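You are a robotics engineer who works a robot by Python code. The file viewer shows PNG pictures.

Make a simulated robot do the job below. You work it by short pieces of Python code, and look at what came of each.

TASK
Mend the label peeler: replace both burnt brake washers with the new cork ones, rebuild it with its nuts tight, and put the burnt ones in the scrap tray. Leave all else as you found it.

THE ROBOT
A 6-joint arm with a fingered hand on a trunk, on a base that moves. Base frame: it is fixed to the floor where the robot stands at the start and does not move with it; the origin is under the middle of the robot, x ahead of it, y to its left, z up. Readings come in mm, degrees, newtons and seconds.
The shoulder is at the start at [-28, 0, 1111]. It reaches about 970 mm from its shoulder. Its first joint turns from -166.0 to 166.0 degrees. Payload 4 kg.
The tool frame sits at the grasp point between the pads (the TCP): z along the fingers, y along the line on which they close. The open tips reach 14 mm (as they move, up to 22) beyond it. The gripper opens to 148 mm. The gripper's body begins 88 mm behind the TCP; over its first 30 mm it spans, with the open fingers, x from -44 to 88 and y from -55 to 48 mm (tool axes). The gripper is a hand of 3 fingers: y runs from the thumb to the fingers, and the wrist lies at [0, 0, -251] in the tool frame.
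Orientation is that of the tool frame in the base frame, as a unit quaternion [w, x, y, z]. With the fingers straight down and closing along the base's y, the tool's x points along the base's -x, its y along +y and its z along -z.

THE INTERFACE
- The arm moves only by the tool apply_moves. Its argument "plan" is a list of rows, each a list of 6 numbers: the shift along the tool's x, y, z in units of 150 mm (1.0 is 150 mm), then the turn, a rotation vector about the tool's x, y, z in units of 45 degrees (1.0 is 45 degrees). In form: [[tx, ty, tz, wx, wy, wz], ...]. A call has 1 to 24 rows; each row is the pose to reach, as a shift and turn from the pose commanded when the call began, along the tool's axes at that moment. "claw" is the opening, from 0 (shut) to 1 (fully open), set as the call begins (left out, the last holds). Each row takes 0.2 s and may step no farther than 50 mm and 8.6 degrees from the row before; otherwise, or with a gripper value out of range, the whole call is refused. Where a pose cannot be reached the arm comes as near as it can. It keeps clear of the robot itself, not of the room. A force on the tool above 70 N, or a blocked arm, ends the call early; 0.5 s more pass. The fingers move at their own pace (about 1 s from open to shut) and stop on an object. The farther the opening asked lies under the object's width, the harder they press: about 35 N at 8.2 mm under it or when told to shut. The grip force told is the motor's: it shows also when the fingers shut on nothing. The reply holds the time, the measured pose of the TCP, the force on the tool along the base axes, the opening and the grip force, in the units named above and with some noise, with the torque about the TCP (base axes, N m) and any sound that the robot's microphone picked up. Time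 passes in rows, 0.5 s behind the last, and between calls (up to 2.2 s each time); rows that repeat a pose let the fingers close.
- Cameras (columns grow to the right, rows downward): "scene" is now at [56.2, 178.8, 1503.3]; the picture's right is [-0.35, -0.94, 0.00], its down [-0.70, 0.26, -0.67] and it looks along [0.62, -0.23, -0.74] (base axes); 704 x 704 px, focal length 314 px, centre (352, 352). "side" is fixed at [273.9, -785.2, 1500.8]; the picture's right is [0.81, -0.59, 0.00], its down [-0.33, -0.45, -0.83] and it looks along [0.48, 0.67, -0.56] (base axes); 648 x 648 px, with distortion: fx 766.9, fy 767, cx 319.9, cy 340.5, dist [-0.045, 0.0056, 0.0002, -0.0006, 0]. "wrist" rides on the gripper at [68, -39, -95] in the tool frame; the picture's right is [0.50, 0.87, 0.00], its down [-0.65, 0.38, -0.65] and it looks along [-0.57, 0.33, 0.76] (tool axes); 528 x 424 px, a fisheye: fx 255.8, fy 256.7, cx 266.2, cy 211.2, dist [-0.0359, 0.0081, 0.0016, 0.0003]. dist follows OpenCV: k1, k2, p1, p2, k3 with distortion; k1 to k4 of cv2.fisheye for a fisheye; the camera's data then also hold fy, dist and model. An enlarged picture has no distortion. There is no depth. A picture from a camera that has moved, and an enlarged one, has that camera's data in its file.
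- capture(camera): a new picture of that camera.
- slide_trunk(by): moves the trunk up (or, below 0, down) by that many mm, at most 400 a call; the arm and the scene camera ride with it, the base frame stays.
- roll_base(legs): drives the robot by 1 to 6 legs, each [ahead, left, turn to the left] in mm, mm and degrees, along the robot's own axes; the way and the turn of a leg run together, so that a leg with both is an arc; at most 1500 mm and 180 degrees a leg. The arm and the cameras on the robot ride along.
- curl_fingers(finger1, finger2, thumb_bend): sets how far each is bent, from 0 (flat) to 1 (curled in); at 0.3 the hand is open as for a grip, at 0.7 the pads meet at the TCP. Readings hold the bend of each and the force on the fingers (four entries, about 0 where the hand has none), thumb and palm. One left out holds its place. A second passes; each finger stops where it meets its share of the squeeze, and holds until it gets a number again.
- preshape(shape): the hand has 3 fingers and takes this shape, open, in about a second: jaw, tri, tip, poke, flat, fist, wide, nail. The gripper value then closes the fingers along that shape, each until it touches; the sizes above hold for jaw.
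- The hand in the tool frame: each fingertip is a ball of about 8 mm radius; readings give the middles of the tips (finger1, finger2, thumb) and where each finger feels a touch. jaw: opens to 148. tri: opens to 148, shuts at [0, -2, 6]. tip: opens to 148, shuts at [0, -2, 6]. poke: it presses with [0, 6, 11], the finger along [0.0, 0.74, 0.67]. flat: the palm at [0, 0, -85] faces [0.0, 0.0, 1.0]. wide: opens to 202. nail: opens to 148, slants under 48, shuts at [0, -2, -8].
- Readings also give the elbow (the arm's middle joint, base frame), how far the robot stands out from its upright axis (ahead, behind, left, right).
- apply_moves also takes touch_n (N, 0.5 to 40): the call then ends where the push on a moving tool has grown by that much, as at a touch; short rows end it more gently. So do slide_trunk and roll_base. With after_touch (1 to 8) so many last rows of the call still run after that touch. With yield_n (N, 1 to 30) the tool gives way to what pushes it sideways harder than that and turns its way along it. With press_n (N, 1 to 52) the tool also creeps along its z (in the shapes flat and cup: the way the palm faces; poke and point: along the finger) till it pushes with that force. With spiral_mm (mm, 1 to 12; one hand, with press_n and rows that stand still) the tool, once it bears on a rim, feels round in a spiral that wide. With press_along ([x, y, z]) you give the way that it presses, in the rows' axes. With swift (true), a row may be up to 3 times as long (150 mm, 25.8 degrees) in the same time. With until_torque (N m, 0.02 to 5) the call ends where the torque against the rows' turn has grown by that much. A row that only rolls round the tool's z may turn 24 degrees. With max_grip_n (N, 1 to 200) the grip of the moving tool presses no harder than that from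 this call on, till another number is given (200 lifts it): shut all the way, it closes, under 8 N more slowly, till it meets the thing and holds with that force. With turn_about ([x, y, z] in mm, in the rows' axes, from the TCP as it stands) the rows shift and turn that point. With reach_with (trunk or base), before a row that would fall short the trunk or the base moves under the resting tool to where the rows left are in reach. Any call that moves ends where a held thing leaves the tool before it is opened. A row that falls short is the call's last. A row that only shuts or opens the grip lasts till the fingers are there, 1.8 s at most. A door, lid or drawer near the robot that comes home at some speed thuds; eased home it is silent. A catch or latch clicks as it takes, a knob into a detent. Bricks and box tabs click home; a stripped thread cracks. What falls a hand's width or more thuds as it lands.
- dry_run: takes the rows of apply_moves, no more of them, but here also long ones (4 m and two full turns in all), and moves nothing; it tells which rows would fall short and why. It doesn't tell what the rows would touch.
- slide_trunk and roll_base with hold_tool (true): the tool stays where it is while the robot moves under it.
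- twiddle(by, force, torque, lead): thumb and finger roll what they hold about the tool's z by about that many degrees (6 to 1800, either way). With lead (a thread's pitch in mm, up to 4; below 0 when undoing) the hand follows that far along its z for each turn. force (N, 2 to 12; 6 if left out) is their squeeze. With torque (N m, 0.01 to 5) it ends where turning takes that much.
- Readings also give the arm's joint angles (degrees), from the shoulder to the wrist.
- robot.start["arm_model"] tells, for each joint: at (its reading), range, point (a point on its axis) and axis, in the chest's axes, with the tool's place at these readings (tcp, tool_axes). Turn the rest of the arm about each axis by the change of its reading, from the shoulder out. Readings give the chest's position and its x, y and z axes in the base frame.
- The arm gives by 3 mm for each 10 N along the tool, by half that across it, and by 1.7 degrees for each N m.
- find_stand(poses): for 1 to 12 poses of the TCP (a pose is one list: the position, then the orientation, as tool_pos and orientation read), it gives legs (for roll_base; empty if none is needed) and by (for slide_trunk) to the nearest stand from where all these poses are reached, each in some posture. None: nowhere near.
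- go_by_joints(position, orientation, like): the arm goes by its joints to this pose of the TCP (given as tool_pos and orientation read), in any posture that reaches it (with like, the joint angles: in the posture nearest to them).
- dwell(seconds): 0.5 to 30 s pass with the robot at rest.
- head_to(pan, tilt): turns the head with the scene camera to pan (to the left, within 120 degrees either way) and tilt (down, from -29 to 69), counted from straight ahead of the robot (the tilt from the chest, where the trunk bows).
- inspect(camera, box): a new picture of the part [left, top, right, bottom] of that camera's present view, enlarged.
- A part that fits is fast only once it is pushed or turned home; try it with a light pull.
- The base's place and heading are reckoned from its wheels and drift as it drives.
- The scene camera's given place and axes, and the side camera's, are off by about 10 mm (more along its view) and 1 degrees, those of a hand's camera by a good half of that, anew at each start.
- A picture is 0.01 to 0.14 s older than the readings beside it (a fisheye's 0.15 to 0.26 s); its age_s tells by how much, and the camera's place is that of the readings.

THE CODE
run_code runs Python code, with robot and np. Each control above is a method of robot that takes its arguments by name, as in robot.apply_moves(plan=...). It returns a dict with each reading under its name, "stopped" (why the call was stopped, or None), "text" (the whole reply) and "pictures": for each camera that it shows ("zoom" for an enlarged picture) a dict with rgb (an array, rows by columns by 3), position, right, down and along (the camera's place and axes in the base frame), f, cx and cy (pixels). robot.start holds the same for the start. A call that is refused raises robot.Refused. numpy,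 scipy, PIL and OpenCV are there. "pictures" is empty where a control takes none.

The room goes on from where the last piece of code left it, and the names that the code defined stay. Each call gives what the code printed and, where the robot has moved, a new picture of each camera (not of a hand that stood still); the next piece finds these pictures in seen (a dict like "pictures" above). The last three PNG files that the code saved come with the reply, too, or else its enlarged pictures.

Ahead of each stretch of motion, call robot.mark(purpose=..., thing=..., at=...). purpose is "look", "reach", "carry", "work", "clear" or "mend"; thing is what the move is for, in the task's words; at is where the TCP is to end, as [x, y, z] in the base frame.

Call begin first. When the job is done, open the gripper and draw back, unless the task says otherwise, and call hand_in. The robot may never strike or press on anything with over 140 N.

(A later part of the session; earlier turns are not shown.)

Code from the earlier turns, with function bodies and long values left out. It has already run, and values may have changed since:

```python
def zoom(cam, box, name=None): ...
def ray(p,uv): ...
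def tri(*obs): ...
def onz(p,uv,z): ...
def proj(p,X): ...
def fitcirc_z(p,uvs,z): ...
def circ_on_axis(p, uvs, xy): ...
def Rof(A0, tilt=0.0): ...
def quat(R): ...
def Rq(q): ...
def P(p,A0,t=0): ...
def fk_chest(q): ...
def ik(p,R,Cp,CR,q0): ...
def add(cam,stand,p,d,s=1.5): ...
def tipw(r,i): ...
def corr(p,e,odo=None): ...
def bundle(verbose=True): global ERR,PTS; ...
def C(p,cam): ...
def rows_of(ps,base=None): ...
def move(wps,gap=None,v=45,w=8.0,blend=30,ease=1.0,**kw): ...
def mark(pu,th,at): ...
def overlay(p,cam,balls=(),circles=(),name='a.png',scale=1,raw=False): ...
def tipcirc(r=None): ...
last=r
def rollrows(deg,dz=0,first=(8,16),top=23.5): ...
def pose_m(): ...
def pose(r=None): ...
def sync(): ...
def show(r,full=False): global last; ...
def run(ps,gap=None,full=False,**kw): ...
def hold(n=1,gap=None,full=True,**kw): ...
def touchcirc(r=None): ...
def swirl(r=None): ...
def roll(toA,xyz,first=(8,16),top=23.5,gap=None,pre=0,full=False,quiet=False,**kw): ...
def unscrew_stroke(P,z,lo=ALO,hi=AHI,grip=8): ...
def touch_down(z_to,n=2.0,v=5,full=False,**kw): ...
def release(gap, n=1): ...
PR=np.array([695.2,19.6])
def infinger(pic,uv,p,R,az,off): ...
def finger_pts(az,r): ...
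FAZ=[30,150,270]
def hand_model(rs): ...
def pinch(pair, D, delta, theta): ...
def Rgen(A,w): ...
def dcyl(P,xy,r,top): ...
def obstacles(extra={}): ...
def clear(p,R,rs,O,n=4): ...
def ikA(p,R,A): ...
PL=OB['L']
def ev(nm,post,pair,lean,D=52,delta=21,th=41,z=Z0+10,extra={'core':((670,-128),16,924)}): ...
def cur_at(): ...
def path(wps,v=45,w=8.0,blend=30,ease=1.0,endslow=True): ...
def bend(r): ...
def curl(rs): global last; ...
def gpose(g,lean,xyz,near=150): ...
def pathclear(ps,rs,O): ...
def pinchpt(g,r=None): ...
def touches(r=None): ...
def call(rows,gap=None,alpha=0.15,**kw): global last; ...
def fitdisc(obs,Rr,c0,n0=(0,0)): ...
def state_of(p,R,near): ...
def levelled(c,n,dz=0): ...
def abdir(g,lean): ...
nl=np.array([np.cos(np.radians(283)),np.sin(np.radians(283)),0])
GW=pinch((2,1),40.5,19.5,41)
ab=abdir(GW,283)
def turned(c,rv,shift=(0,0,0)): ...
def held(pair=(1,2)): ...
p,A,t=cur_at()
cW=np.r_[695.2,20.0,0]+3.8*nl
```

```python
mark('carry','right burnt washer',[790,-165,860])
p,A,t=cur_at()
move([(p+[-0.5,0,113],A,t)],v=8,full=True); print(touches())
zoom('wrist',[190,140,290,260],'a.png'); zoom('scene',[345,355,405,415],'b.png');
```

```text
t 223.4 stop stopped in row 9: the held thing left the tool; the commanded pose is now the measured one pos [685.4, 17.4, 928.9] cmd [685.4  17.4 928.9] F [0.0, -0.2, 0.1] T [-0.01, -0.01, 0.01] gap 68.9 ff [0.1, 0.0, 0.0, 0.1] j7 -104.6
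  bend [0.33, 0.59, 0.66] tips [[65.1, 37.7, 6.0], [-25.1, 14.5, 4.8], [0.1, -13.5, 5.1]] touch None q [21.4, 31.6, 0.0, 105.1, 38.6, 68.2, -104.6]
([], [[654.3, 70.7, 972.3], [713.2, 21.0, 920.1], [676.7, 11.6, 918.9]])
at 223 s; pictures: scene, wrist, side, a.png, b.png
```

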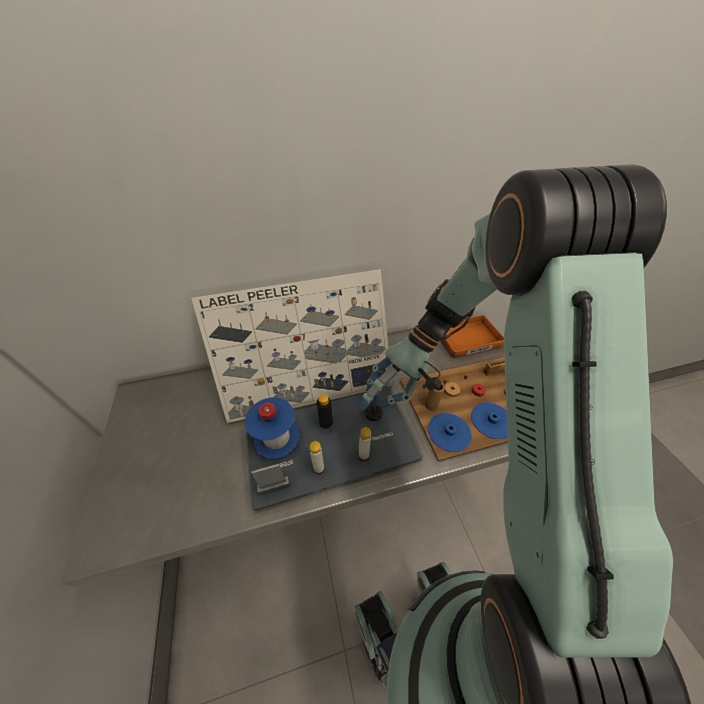

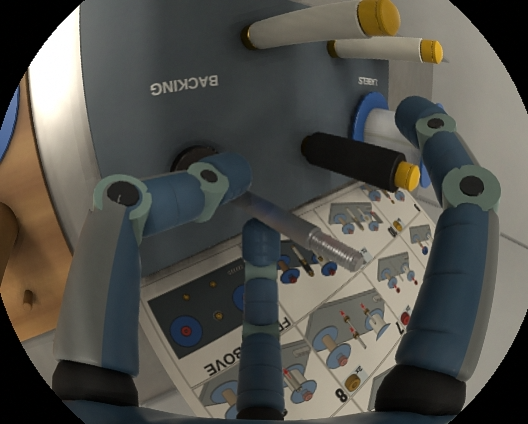

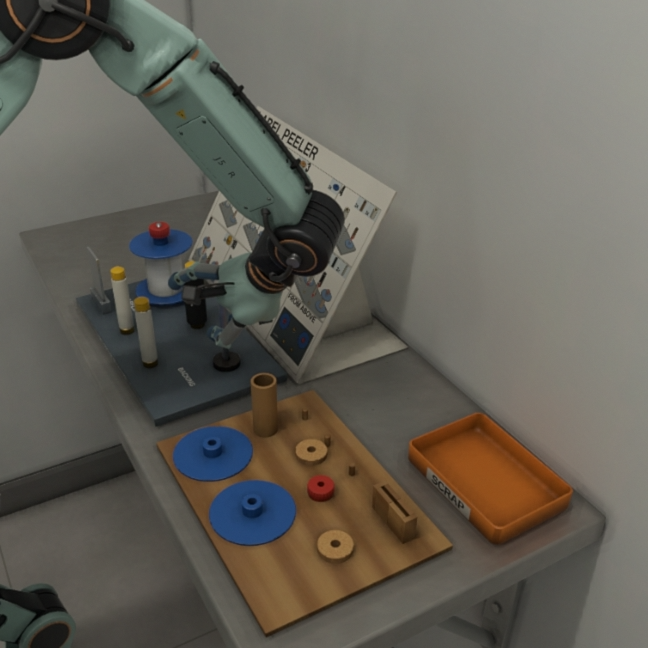

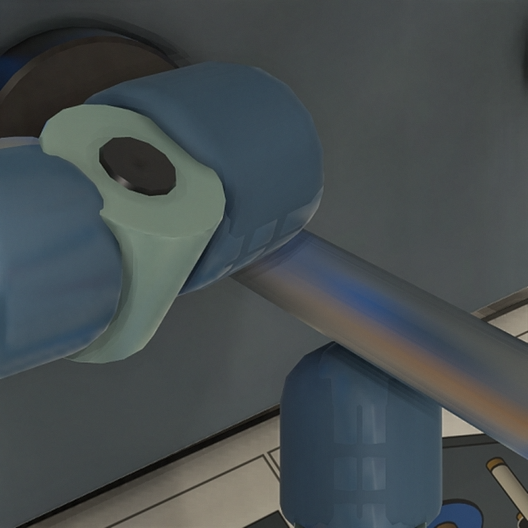

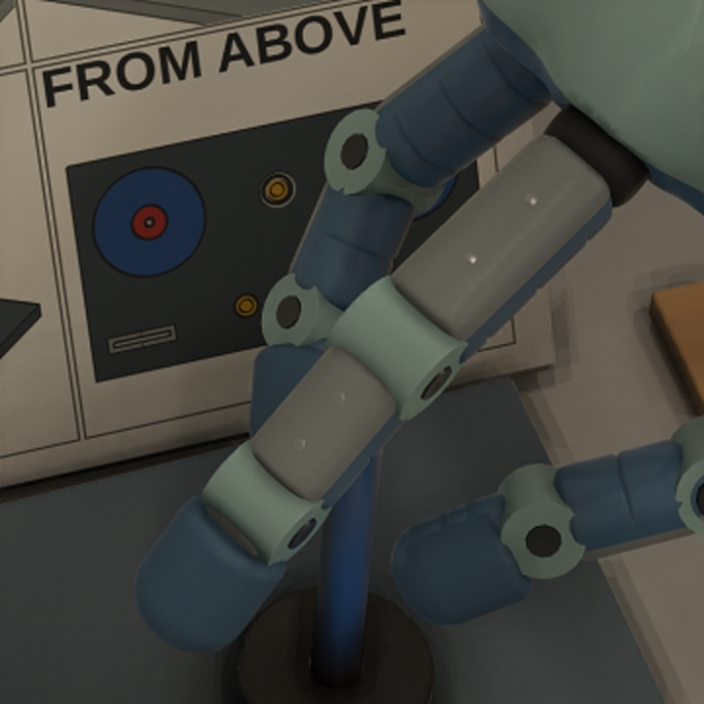

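```python
def ev2(nm,post,pair,lean,th,extra,D=47,delta=15.5,z=860.0):
    g=pinch(pair,D,delta,th)
    A=(lean+g['low']+75)%360-75; R=Rgen(A,g['w']); p=np.r_[post,z]-R@g['c']
    rs=[0,0,0]; rs[pair[0]]=g['rA']+2; rs[pair[1]]=g['rB']+6; rs[g['third']]=75
    O=obstacles(dict(extra,post=(post,5,980)))
    low={k:round(float((P@R.T+p)[:,2].min()-r-850.7),1) for k,(P,r) in hand_model(rs).items()}
    print(nm,pair,lean,th,round(A),ikA(p,R,A),clear(p,R,rs,O,4),{k:low[k] for k in ('palm','wrist','cam')})
EX={'core':((670,-128),16,924),'uf':((590,-130),12,861),'lf':((580,-241),12,861)}
for th in (50,55):
    for lean in (225,235,245,290,297,304): ev2('R',PR,(2,1),lean,th,EX)
for lean in (55,65,75): ev2('L',PL,(0,1),lean,55,{})
for lean in (60,75,90): ev2('L',PL,(2,1),lean,55,{})
```

```text
R (2, 1) 225 50 84 ([25.0, 32.0, 136.0, 106.0, 52.0, -123.0], np.float64(0.0)) [(3.9, 'f0', 'post'), (10.1, 'f2', 'post'), (10.6, 'cam', 'W2'), (14.2, 'f1', 'post')] {'palm': 35.4, 'wrist': 73.5, 'cam': 88.4}
R (2, 1) 235 50 94 ([27.0, 33.0, 131.0, 91.0, 53.0, -118.0], np.float64(0.0)) [(3.9, 'f0', 'post'), (10.1, 'f2', 'post'), (14.2, 'f1', 'post'), (22.9, 'palm', 'post')] {'palm': 35.4, 'wrist': 73.5, 'cam': 88.4}
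R (2, 1) 245 50 104 ([27.0, 35.0, 125.0, 79.0, 55.0, -114.0], np.float64(0.0)) [(3.9, 'f0', 'post'), (10.1, 'f2', 'post'), (14.2, 'f1', 'post'), (16.3, 'palm', 'core')] {'palm': 35.4, 'wrist': 73.5, 'cam': 88.4}
R (2, 1) 290 50 149 ([22.0, 45.0, 96.0, 39.0, 75.0, -108.0], np.float64(0.0)) [(3.9, 'f0', 'post'), (10.1, 'f2', 'post'), (14.2, 'f1', 'post'), (17.4, 'palm', 'core')] {'palm': 35.4, 'wrist': 73.5, 'cam': 88.4}
R (2, 1) 297 50 156 ([20.0, 46.0, 92.0, 34.0, 78.0, -109.0], np.float64(0.0)) [(3.9, 'f0', 'post'), (10.1, 'f2', 'post'), (14.2, 'f1', 'post'), (22.9, 'palm', 'post')] {'palm': 35.4, 'wrist': 73.5, 'cam': 88.4}
R (2, 1) 304 50 163 ([18.0, 48.0, 89.0, 30.0, 82.0, -110.0], np.float64(0.0)) [(3.9, 'f0', 'post'), (10.1, 'f2', 'post'), (14.2, 'f1', 'post'), (22.9, 'palm', 'post')] {'palm': 35.4, 'wrist': 73.5, 'cam': 88.4}
R (2, 1) 225 55 84 ([28.0, 35.0, 136.0, 106.0, 58.0, -127.0], np.float64(0.0)) [(4.7, 'f0', 'post'), (10.1, 'f2', 'post'), (14.1, 'f1', 'post'), (18.4, 'cam', 'W2')] {'palm': 26.8, 'wrist': 63.4, 'cam': 82.4}
R (2, 1) 235 55 94 ([29.0, 36.0, 130.0, 92.0, 59.0, -122.0], np.float64(0.0)) [(4.7, 'f0', 'post'), (10.1, 'f2', 'post'), (14.1, 'f1', 'post'), (17.8, 'palm', 'core')] {'palm': 26.8, 'wrist': 63.4, 'cam': 82.4}
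R (2, 1) 245 55 104 ([29.0, 38.0, 124.0, 79.0, 60.0, -117.0], np.float64(0.0)) [(4.7, 'f0', 'post'), (6.7, 'wrist', 'core'), (7.4, 'palm', 'core'), (10.1, 'f2', 'post')] {'palm': 26.8, 'wrist': 63.4, 'cam': 82.4}
R (2, 1) 290 55 149 ([23.0, 48.0, 94.0, 40.0, 80.0, -109.0], np.float64(0.0)) [(4.7, 'f0', 'post'), (10.1, 'f2', 'post'), (10.1, 'palm', 'core'), (14.1, 'f1', 'post')] {'palm': 26.8, 'wrist': 63.4, 'cam': 82.4}
R (2, 1) 297 55 156 ([21.0, 49.0, 89.0, 36.0, 83.0, -109.0], np.float64(0.0)) [(4.7, 'f0', 'post'), (10.1, 'f2', 'post'), (14.1, 'f1', 'post'), (18.0, 'palm', 'core')] {'palm': 26.8, 'wrist': 63.4, 'cam': 82.4}
R (2, 1) 304 55 163 ([19.0, 51.0, 85.0, 31.0, 87.0, -110.0], np.float64(0.0)) [(4.7, 'f0', 'post'), (10.1, 'f2', 'post'), (14.1, 'f1', 'post'), (22.0, 'palm', 'card')] {'palm': 26.8, 'wrist': 63.4, 'cam': 82.4}
L (0, 1) 55 55 136 ([-34.0, 68.0, 49.0, -21.0, 110.0, -7.0], np.float64(0.0)) [(4.7, 'f2', 'post'), (10.1, 'f0', 'post'), (14.1, 'f1', 'post'), (30.4, 'f1', 'card')] {'palm': 28.7, 'wrist': 63.4, 'cam': 82.7}
L (0, 1) 65 55 146 ([-37.0, 64.0, 56.0, -27.0, 104.0, -11.0], np.float64(0.0)) [(4.7, 'f2', 'post'), (10.1, 'f0', 'post'), (14.1, 'f1', 'post'), (33.7, 'f1', 'card')] {'palm': 28.7, 'wrist': 63.4, 'cam': 82.7}
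L (0, 1) 75 55 156 ([-39.0, 61.0, 64.0, -33.0, 98.0, -14.0], np.float64(0.0)) [(4.7, 'f2', 'post'), (10.1, 'f0', 'post'), (14.1, 'f1', 'post'), (24.3, 'cam', 'plate')] {'palm': 28.7, 'wrist': 63.4, 'cam': 82.7}
L (2, 1) 60 55 279 ([-34.0, 68.0, 49.0, -26.0, 108.0, -150.0], np.float64(0.0)) [(4.7, 'f0', 'post'), (10.1, 'f2', 'post'), (14.1, 'f1', 'post'), (18.3, 'cam', 'card')] {'palm': 26.8, 'wrist': 63.4, 'cam': 82.4}
L (2, 1) 75 55 -66 ([-35.0, 78.0, 28.0, -37.0, 115.0, 172.0], np.float64(90.1)) [(4.7, 'f0', 'post'), (10.1, 'f2', 'post'), (14.1, 'f1', 'post'), (26.7, 'cam', 'card')] {'palm': 26.8, 'wrist': 63.4, 'cam': 82.4}
L (2, 1) 90 55 -51 ([-39.0, 80.0, 27.0, -43.0, 115.0, 172.0], np.float64(79.2)) [(4.7, 'f0', 'post'), (10.1, 'f2', 'post'), (14.1, 'f1', 'post'), (32.3, 'palm', 'post')] {'palm': 26.8, 'wrist': 63.4, 'cam': 82.4}
at 223 s; pictures: none, as the robot has not moved
```

```python
from PIL import Image
for cam in ['scene','side','wrist']:
    p=robot.capture(camera=cam)
    pic=p['pictures'][cam]
    Image.fromarray(pic['rgb']).save(f'now_{cam}.png')
print(robot.start['text'])
```

```text
clock: 0.0
tool_pos: [320.3, -258.9, 1132.0]
orientation: [0.0, 0.0, 1.0, 0.0]
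contact_force: [0.0, 0.2, 0.1]
torque: [-0.02, 0.0, -0.03]
finger_gap: 147.8
finger_force: 0.0
shape: jaw
bend: [0.3, 0.3, 0.3]
finger forces: [0.0, 0.0, 0.0, 0.1, 0.0, 0.1]
fingertips: [[70.8, 40.5, 5.8], [-71.2, 41.8, 5.4], [-0.2, -82.0, 5.9]]
joint angles: [40.2, 3.0, 0.0, 102.0, 5.8, 68.7, -132.0]
elbow: [70.8, -37.6, 1472.9]
trunk travel left (down, up): [-262.0, 55.0]
robot x, y, heading: [-3.2, 0.2, -0.3]
stands out: [404.0, 286.0, 355.0, 350.0]
chest position: [-57.8, 0.6, 1116.8]
chest axes: [[0.9895, 0.0, -0.1446], [0.0, 1.0, 0.0], [0.1446, 0.0, 0.9895]]
head pan, tilt: [-20.6, 48.1]
at 223 s; pictures: now_scene.png, now_side.png, now_wrist.png
```

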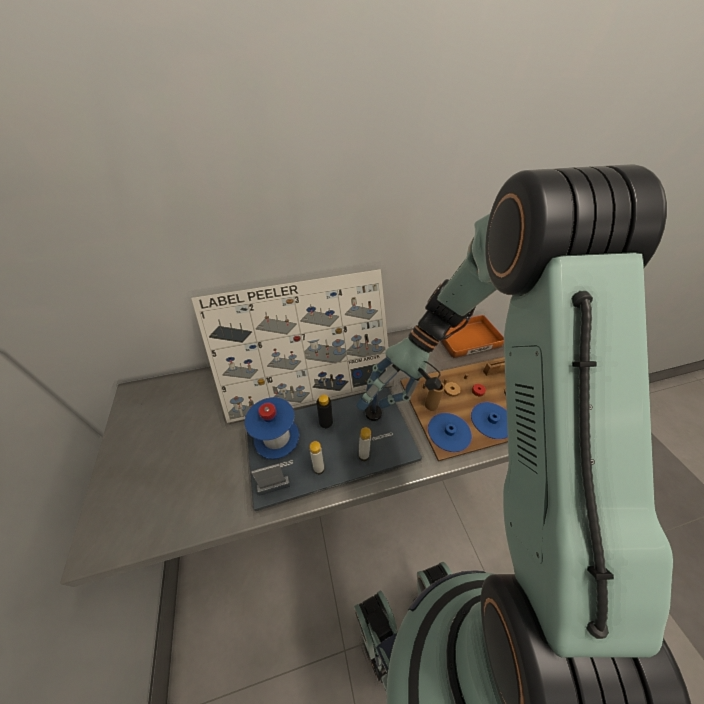

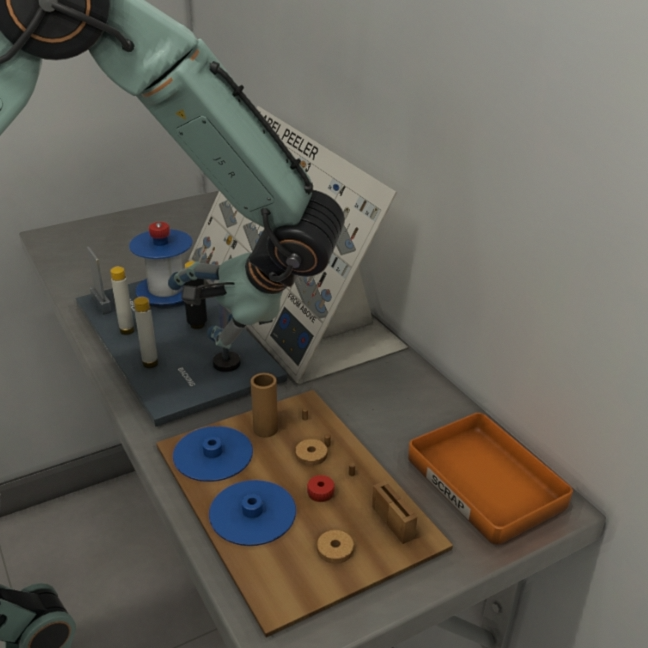

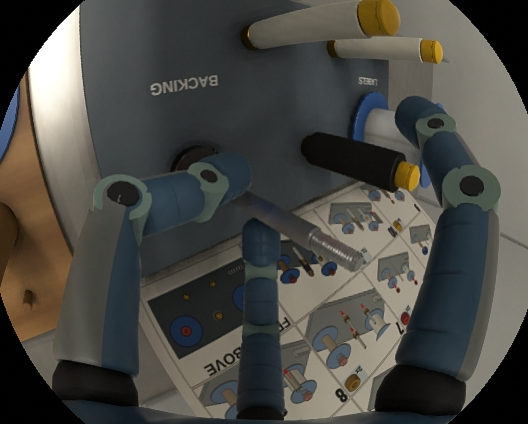

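```python
r=robot.inspect(camera='scene',box=[190,265,300,375]); Image.fromarray(r['pictures']['zoom']['rgb']).save('c1.png')
r=robot.inspect(camera='scene',box=[285,265,395,375]); Image.fromarray(r['pictures']['zoom']['rgb']).save('c2.png')
r=robot.inspect(camera='scene',box=[205,330,345,440]); Image.fromarray(r['pictures']['zoom']['rgb']).save('c3.png')
```

```text
at 223 s; pictures: c1.png, c2.png, c3.png
```

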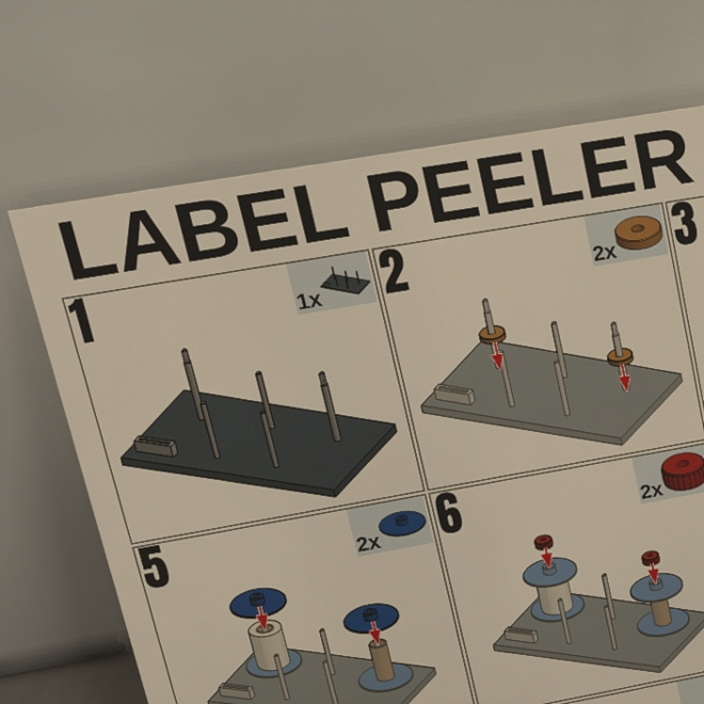

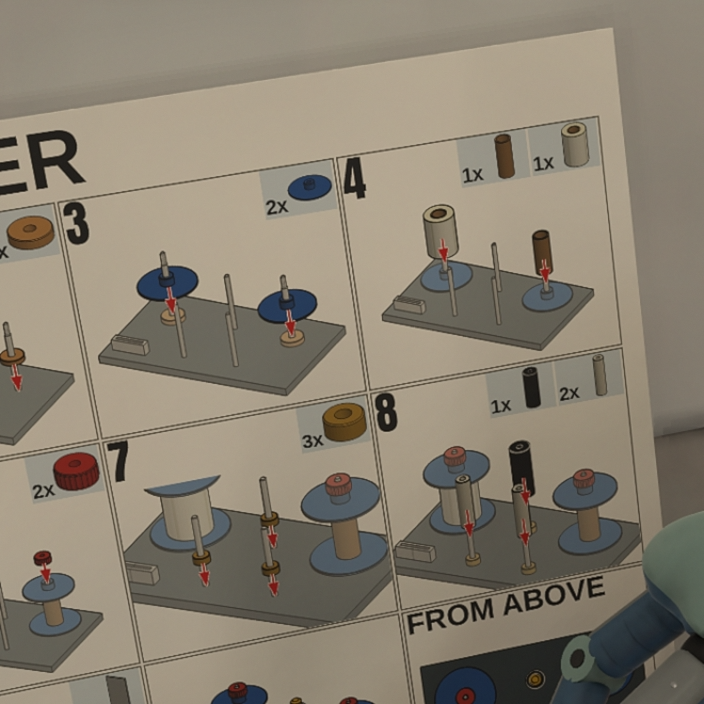

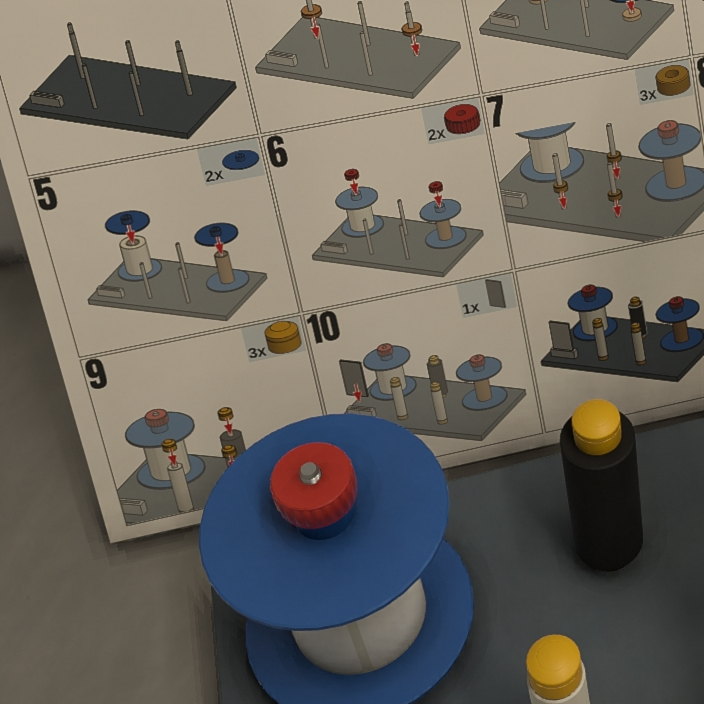

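```python
print(FAZ)
for th in (41,48,52,55,58,62):
    g=pinch((2,1),47,15.5,th); p,A,w=gpose(g,298,[695,18.5,859]); R=Rgen(A,w)
    print(th,round(A),end=' ')
    for i,r in ((2,g['rA']),(1,g['rB'])):
        P=finger_pts(FAZ[i],r)@R.T+p
        print(i,(P[::max(1,len(P)//12),2]-850.7).round(1),end=' ')
    print()
p=zoom('wrist',[90,120,330,330],'a.png')
p=zoom('side',[170,270,290,390],'b.png')
p=zoom('scene',[345,350,435,440],'c.png')
```

```text
[30, 150, 270]
41 157 2 [71.4 59.5 47.7 35.9 30.  25.  20.  15.  12.5 11.3 10.1  8.9] 1 [78.3 67.  55.7 44.4 38.8 32.9 26.9 21.  18.  15.3 12.5  9.7] 
48 157 2 [62.4 51.5 40.7 29.9 24.4 20.4 16.4 12.4 10.4  9.8  9.2  8.6] 1 [70.2 59.9 49.5 39.2 34.  28.9 23.8 18.7 16.1 13.9 11.7  9.4] 
52 157 2 [56.9 46.7 36.5 26.3 21.2 17.7 14.3 10.9  9.1  8.9  8.7  8.4] 1 [65.2 55.5 45.7 36.  31.2 26.5 21.9 17.3 15.  13.1 11.2  9.3] 
55 157 2 [52.6 42.9 33.2 23.5 18.7 15.7 12.7  9.7  8.2  8.2  8.3  8.3] 1 [61.2 52.  42.8 33.5 28.9 24.7 20.5 16.2 14.1 12.4 10.8  9.1] 
58 157 2 [48.1 39.  29.8 20.7 16.1 13.6 11.1  8.6  7.3  7.6  7.9  8.2] 1 [57.1 48.4 39.7 31.  26.6 22.8 19.  15.1 13.2 11.8 10.4  9. ] 
62 157 2 [42.1 33.7 25.3 16.9 12.7 10.8  8.9  7.   6.1  6.7  7.3  8. ] 1 [51.4 43.4 35.5 27.5 23.5 20.2 16.9 13.6 12.  10.9  9.9  8.8]
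at 223 s; pictures: a.png, b.png, c.png
```

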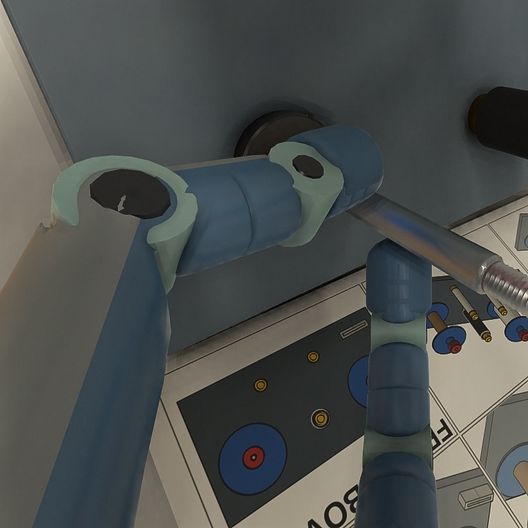

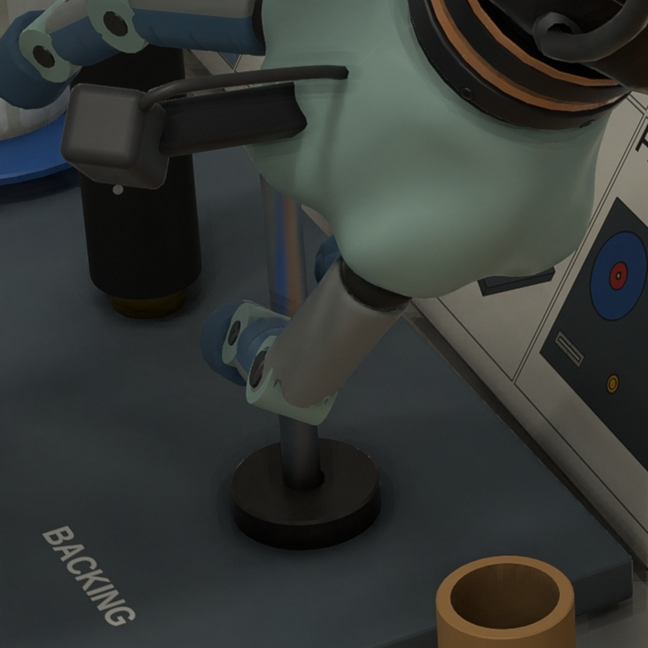

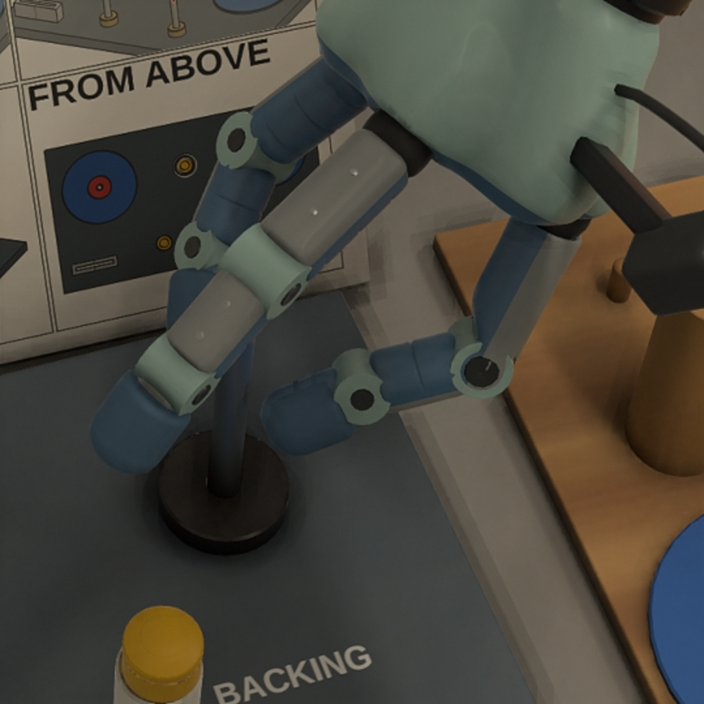

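```python
PRl=np.array([695.0,18.5])
ex={'core':((670,-128.4),16,923.5),'post':(PRl,5,980)}
O=obstacles(ex)
for th,lean in ((50,292),(50,297),(50,301)):
    g=pinch((2,1),47,15.5,th); ab=abdir(g,lean)
    tgt=gpose(g,lean,np.r_[PRl,872]-4*ab)
    ps=path([tgt],v=20,w=4)
    rs=[75,43,18]
    print(th,lean,tgt[0].round(1),round(tgt[1]),len(ps),pathclear(ps,rs,O))
    p,A,w=gpose(g,lean,np.r_[PRl,860]-4*ab); print('   ',clear(p,Rgen(A,w),rs,O,6))
    p,A,w=gpose(g,lean,np.r_[PRl,860]); print('   ',clear(p,Rgen(A,w),[75,34.5,19],O,6))
print(g,ab, pinchpt(GW), cur_at())
print(robot.dry_run(plan=rows_of([(p,Rgen(A,w))]))['text'])
```

```text
50 292 [681.8  17.  884.8] 151 5 (7.6, 'f0', 'post', 2)
    [(7.8, 'f0', 'post'), (11.7, 'f2', 'post'), (12.5, 'f1', 'post'), (16.3, 'palm', 'core'), (23.3, 'palm', 'post'), (23.6, 'wrist', 'core')]
    [(3.9, 'f0', 'post'), (8.5, 'f1', 'post'), (8.5, 'f2', 'post'), (19.2, 'palm', 'core'), (22.9, 'palm', 'post'), (26.6, 'wrist', 'core')]
50 297 [682.   15.8 884.8] 156 6 (7.6, 'f0', 'post', 3)
    [(7.8, 'f0', 'post'), (11.7, 'f2', 'post'), (12.5, 'f1', 'post'), (21.4, 'palm', 'core'), (23.3, 'palm', 'post'), (28.5, 'f1', 'card')]
    [(3.9, 'f0', 'post'), (8.5, 'f1', 'post'), (8.5, 'f2', 'post'), (22.9, 'palm', 'post'), (24.7, 'palm', 'core'), (27.8, 'f1', 'card')]
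50 301 [682.2  14.9 884.8] 160 6 (7.6, 'f0', 'post', 3)
    [(7.8, 'f0', 'post'), (11.7, 'f2', 'post'), (12.5, 'f1', 'post'), (23.3, 'palm', 'post'), (25.2, 'palm', 'core'), (27.9, 'f1', 'card')]
    [(3.9, 'f0', 'post'), (8.5, 'f1', 'post'), (8.5, 'f2', 'post'), (22.9, 'palm', 'post'), (27.3, 'f1', 'card'), (28.3, 'palm', 'core')]
{'rA': np.float64(19.014015020172142), 'rB': np.float64(34.51401502017214), 'c': array([-14.9450069 ,  -0.87850376,   5.5       ]), 'w': array([-31.79788701,  38.58619418]), 'low': np.float64(219.4910545227915), 'pair': (2, 1), 'third': 0} [8.57167301e-01 5.15038075e-01 9.20844549e-18] [696.8  16.8 918.9] (array([685.4,  17.4, 928.9]), np.float64(147.23473719741588), array([-28.56084165,  29.51896855]))
every row is in reach
fingertips at the last pose, as now bent (base frame): [[648.0, 55.0, 926.0], [710.0, 27.0, 861.0], [678.0, 10.0, 863.0]]
at 223 s; pictures: scene, wrist, side
```

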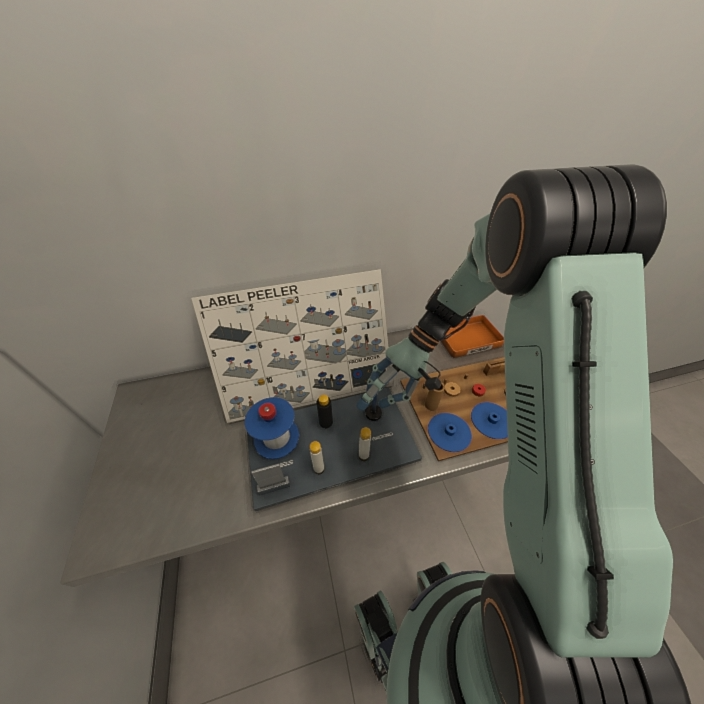

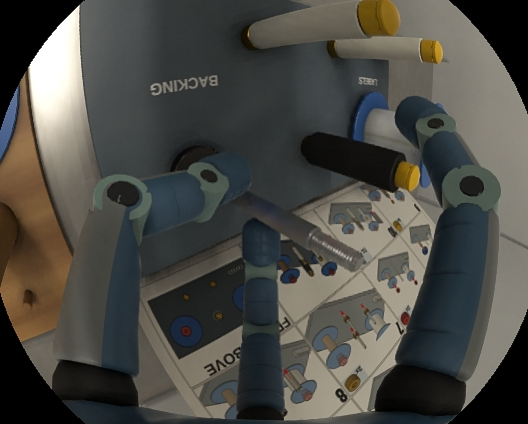

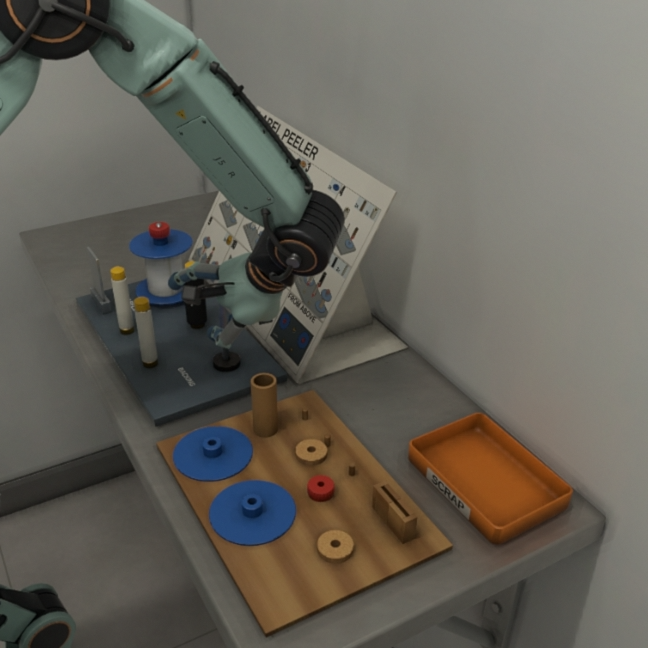

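```python
G5=pinch((2,1),47,16,50); LN=296; ab=abdir(G5,LN); nl=np.array([-ab[1],ab[0],0])
print(G5['rA'],G5['rB'])
mark('mend','burnt brake washer (right spindle)',gpose(G5,LN,np.r_[PRl,860.5])[0])
curl([None,43,18])
move([gpose(G5,LN,np.r_[PRl,869]-4*ab)],v=20,w=4)
print(pinchpt(G5,last),touches())
r=touch_down(cur_at()[0][2]-12,n=1.5,v=3,full=True)
print(pinchpt(G5,last),pinchpt(G5),touches())
p=zoom('wrist',[110,110,330,330],'a.png')
p=zoom('side',[185,315,265,395],'b.png')
p=zoom('scene',[350,385,400,435],'c.png')
```

```text
18.739483914241877 34.73948391424187
t 224.3 stop None pos [685.3, 17.4, 928.8] cmd [685.4  17.4 928.9] F [-0.1, 0.3, 0.7] T [0.01, 0.04, -0.01] gap 72.2 ff [0.0, 0.1, 0.0, 0.0] j7 -104.6
  bend [0.33, 0.51, 0.64] tips [[65.1, 37.7, 6.0], [-36.1, 22.1, 5.9], [-0.2, -18.4, 5.8]] touch None q [21.4, 31.6, 0.0, 105.1, 38.6, 68.2, -104.6]
  r [75.2 42.3 18.4]
t 225.7 stop None pos [680.7, 16.2, 880.8] cmd [681.5  15.9 881.6] F [0.4, -0.4, -0.4] T [0.0, 0.02, -0.01] gap 72.2 ff [0.0, 0.1, 0.0, 0.1] j7 -108.7
[690.4  17.  868. ] ([], [[646.6, 57.6, 933.9], [718.6, 29.9, 866.5], [669.5, 7.2, 868.0]])
t 227.0 stop stopped in row 4: the force on the tool changed by as much as was asked; the commanded pose now lies on the row's line, as far along as the tool got pos [683.1, 15.6, 875.7] cmd [681.8  15.9 875.7] F [1.4, 0.5, 0.0] T [0.0, -0.04, 0.0] gap 71.9 ff [0.0, 1.2, 0.1, 0.0] j7 -109.0
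  bend [0.33, 0.51, 0.64] tips [[65.1, 37.7, 6.0], [-36.1, 22.1, 5.9], [-0.2, -18.4, 5.8]] touch [None, [-40.7, 18.2, 15.1], None] q [20.6, 45.4, 0.0, 93.6, 34.8, 77.9, -109.0]
[692.8  16.4 863. ] [691.5  16.7 863. ] ([None, [719.5, 32.2, 850.9], None], [[648.9, 57.0, 928.7], [721.0, 29.3, 861.5], [671.9, 6.6, 862.8]])
at 227 s; pictures: scene, wrist, side, a.png, b.png, c.png
```

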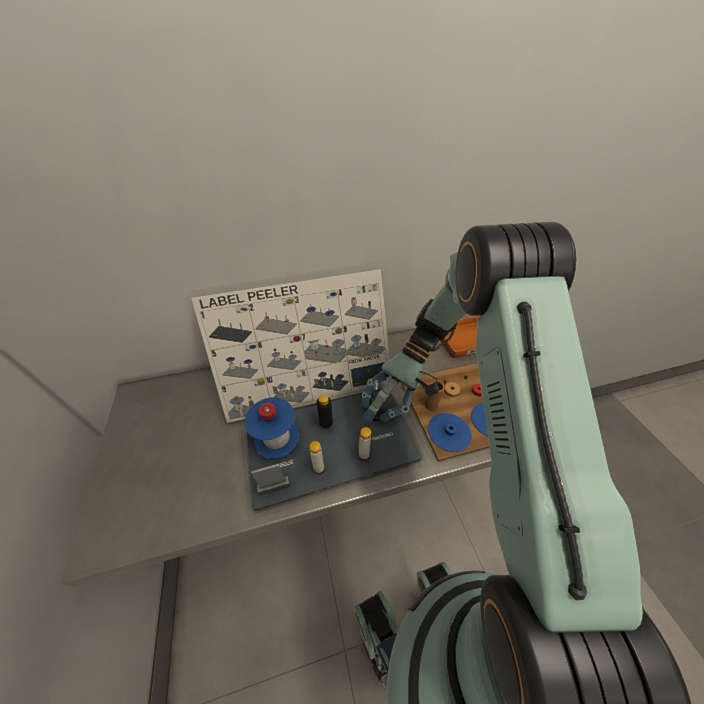

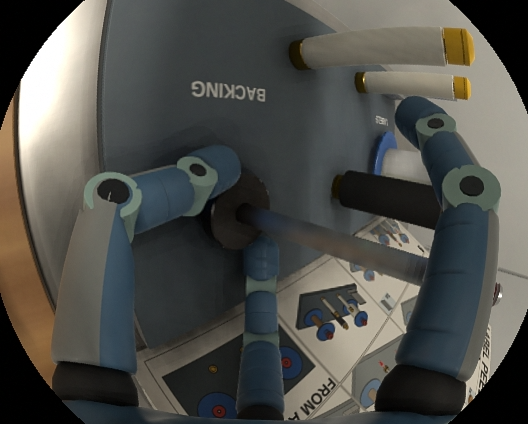

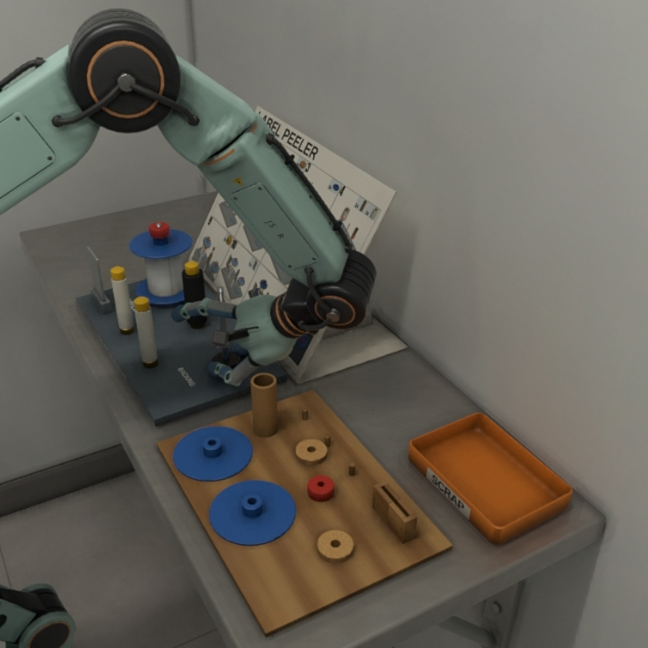

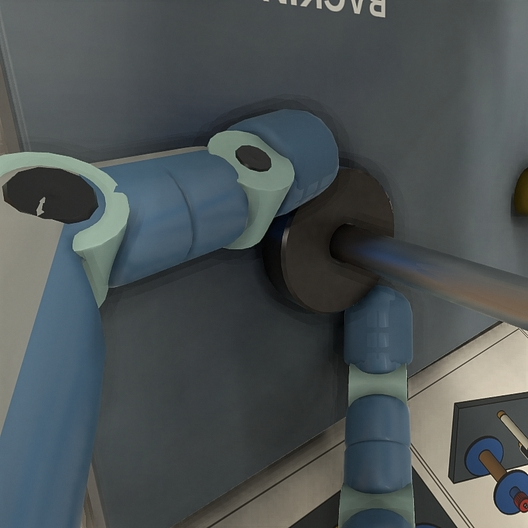

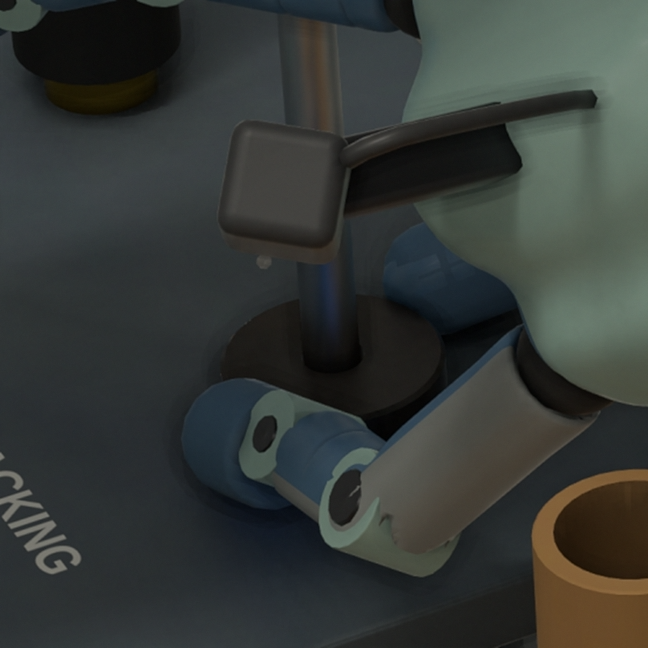

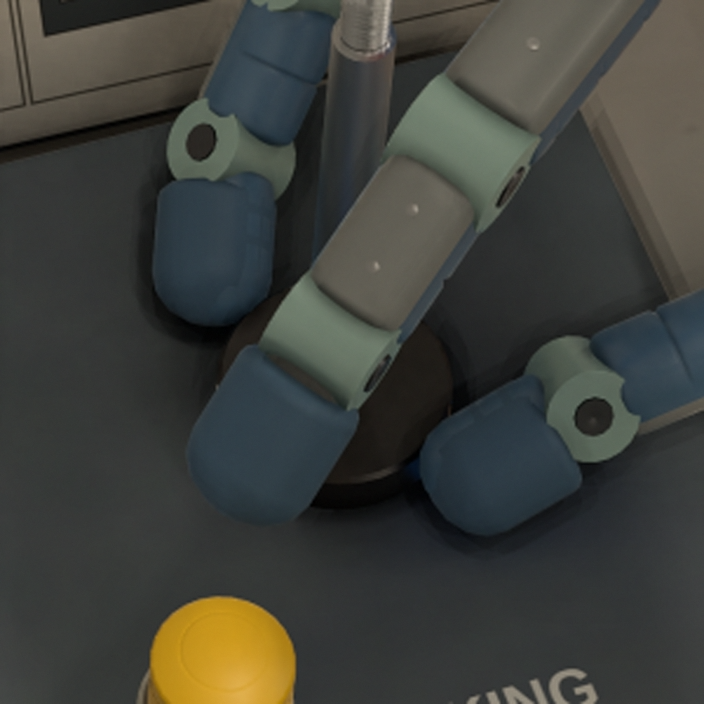

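```python
p=zoom('wrist',[195,160,295,260])
tips=[tipw(last,i) for i in range(3)]
overlay(p,'wrist',balls=[(tips[1],8),(tips[2],8)],circles=[(np.r_[PRl,859.6],20),(np.r_[PRl,859.6],5),(np.r_[PRl,850.7],20)],name='a.png',scale=1.6)
print(p['position'],p['along'],p['rgb'].shape)
```

```text
[642.3 -65.3 956.8] [ 0.3595  0.6591 -0.6605] (528, 528, 3)
at 227 s; pictures: a.png
```

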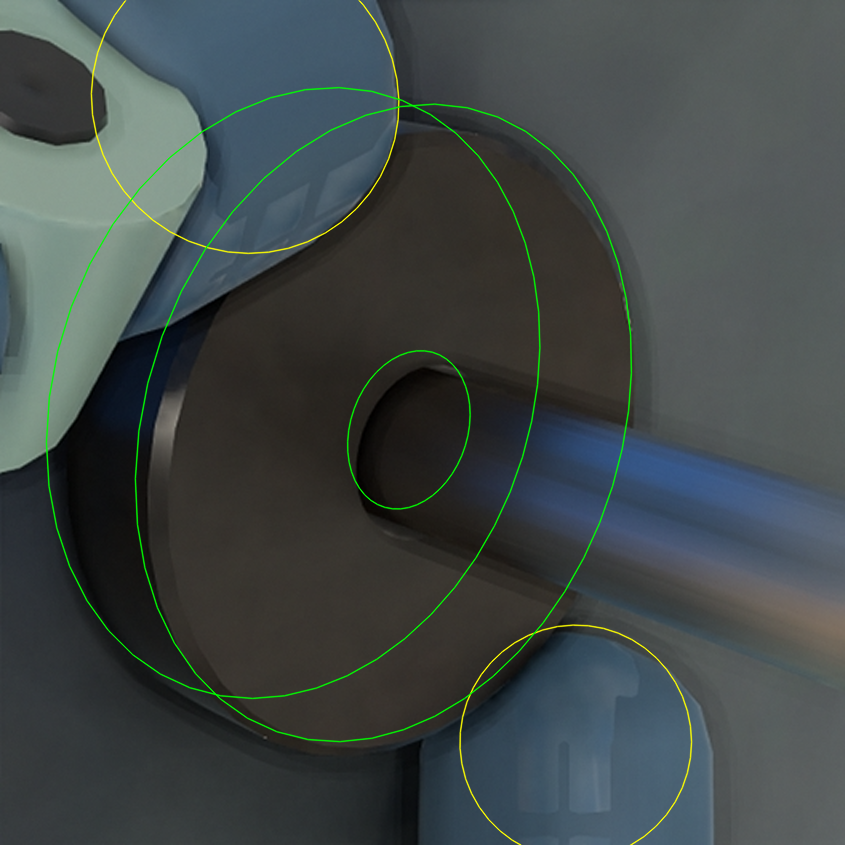

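```python
c=pinchpt(G5).astype(float)
# roll about nl: positive about +nl turns +ab downward, so use the negative sense to lower the thumb
print(np.cross(nl,ab))
move([turned(c,-2.5*nl,2.8*ab+0.7*nl)],v=3,w=2,full=True); print(touches())
curl([None,38,None]); print(touches())
r=touch_down(cur_at()[0][2]-6,n=3,v=2,full=True)
print(pinchpt(G5,last),pinchpt(G5),touches())
p=zoom('wrist',[185,135,305,275],'a.png')
```

```text
[ 3.38514072e-17  1.65104345e-17 -1.00000000e+00]
t 228.1 stop None pos [682.3, 17.5, 875.6] cmd [683.3  17.5 875.4] F [-0.1, -0.2, 0.7] T [0.02, -0.02, -0.01] gap 72.2 ff [0.0, 0.0, 0.0, 0.0] j7 -111.9
  bend [0.33, 0.51, 0.64] tips [[65.1, 37.7, 6.0], [-36.1, 22.1, 5.9], [-0.2, -18.4, 5.8]] touch None q [20.9, 45.1, 0.0, 94.8, 36.2, 76.8, -111.9]
([], [[646.0, 58.0, 927.9], [720.7, 31.5, 863.1], [671.6, 8.7, 862.1]])
t 229.1 stop None pos [682.5, 17.4, 875.7] cmd [683.3  17.5 875.4] F [-0.2, -0.1, -0.1] T [-0.01, -0.01, -0.01] gap 72.4 ff [0.0, 0.6, 0.6, 0.1] j7 -111.9
  bend [0.33, 0.53, 0.64] tips [[65.1, 37.7, 6.0], [-33.7, 20.3, 5.8], [-0.2, -18.4, 5.8]] touch [None, [-29.8, 14.2, 8.9], [-5.9, -15.7, 5.9]] q [20.9, 45.0, 0.0, 94.8, 36.2, 76.8, -111.9]
  r [75.2 39.3 18.4]
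([None, [711.0, 28.9, 860.7], [677.8, 9.7, 860.4]], [[646.2, 57.9, 928.0], [718.1, 30.4, 863.7], [671.8, 8.6, 862.2]])
t 230.1 stop stopped in row 2: the force on the tool changed by as much as was asked; the commanded pose now lies on the row's line, as far along as the tool got pos [682.4, 18.1, 873.8] cmd [683.2  17.6 873.8] F [-0.3, 0.7, -0.5] T [0.0, 0.02, 0.02] gap 72.0 ff [0.0, 0.1, 0.1, 0.0] j7 -112.0
  bend [0.33, 0.53, 0.64] tips [[65.1, 37.7, 6.0], [-34.7, 19.4, 5.9], [-0.2, -18.4, 5.8]] touch None q [20.9, 45.2, 0.0, 94.7, 36.2, 76.7, -112.0]
[692.6  19.2 861.5] [693.4  18.7 861.5] ([], [[646.1, 58.6, 926.1], [718.4, 30.4, 860.7], [671.7, 9.3, 860.3]])
at 230 s; pictures: scene, wrist, side, a.png
```

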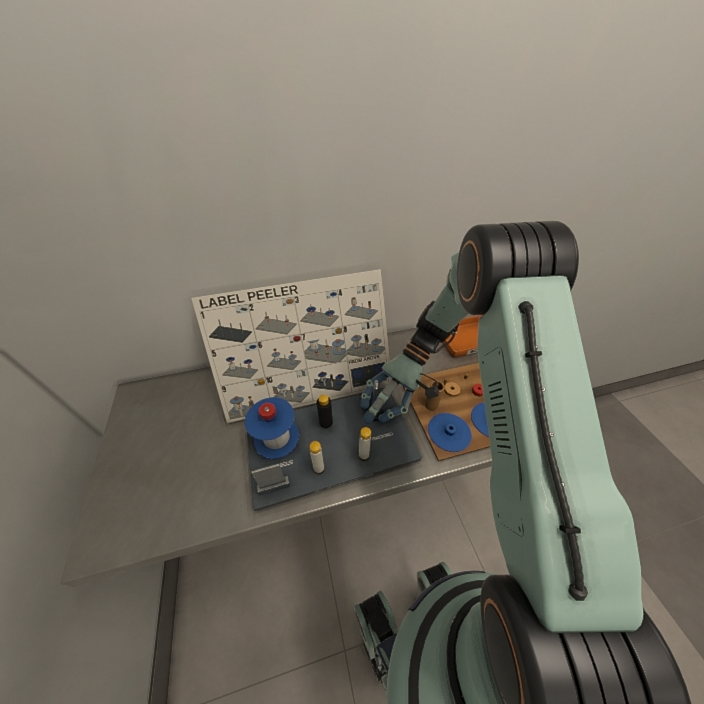

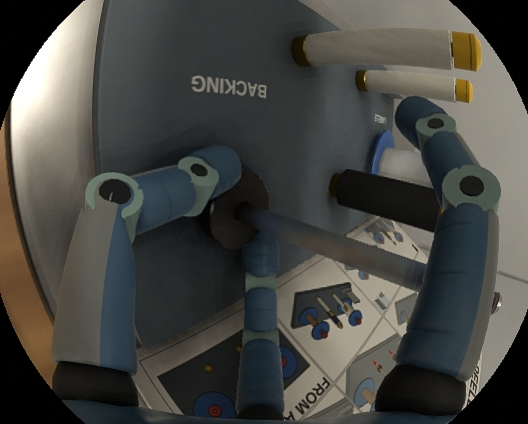

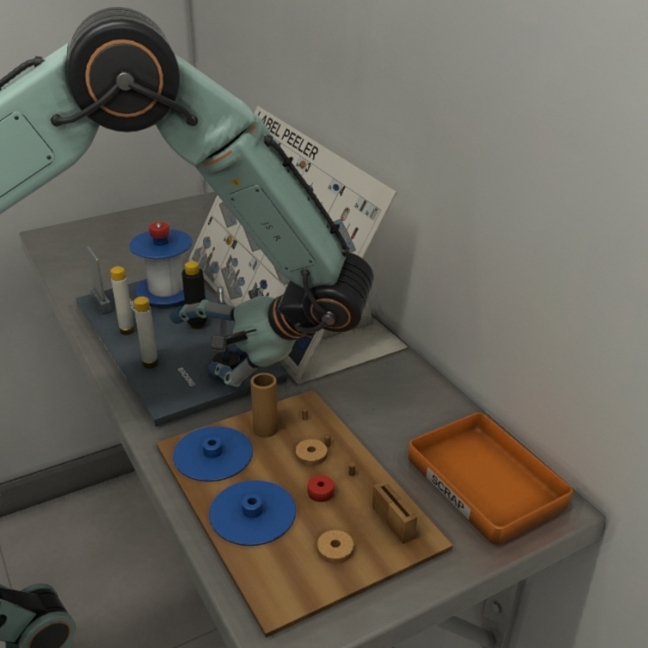

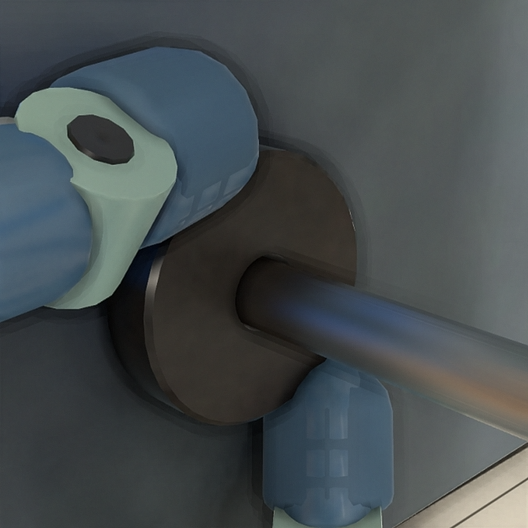

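```python
p0,A0,t0=cur_at()
move([(p0+[0,0,-1.5],A0,t0)],v=2,full=True); print(pinchpt(G5,last),touches())
```

```text
t 231.2 stop None pos [682.2, 17.8, 873.4] cmd [683.2  17.6 872.3] F [-0.4, 0.1, 3.0] T [-0.05, 0.04, -0.01] gap 71.8 ff [0.0, 0.1, 3.1, 0.1] j7 -111.9
  bend [0.33, 0.53, 0.64] tips [[65.1, 37.7, 6.0], [-33.8, 19.2, 5.3], [-0.2, -18.6, 5.8]] touch [None, None, [-4.8, -19.9, 14.8]] q [20.9, 45.2, 0.0, 94.7, 36.2, 76.7, -111.9]
[692.4  18.9 861.1] ([None, None, [671.7, 13.5, 850.8]], [[646.0, 58.3, 925.8], [717.5, 29.7, 861.0], [671.4, 8.9, 859.9]])
at 231 s; pictures: scene, wrist, side
```

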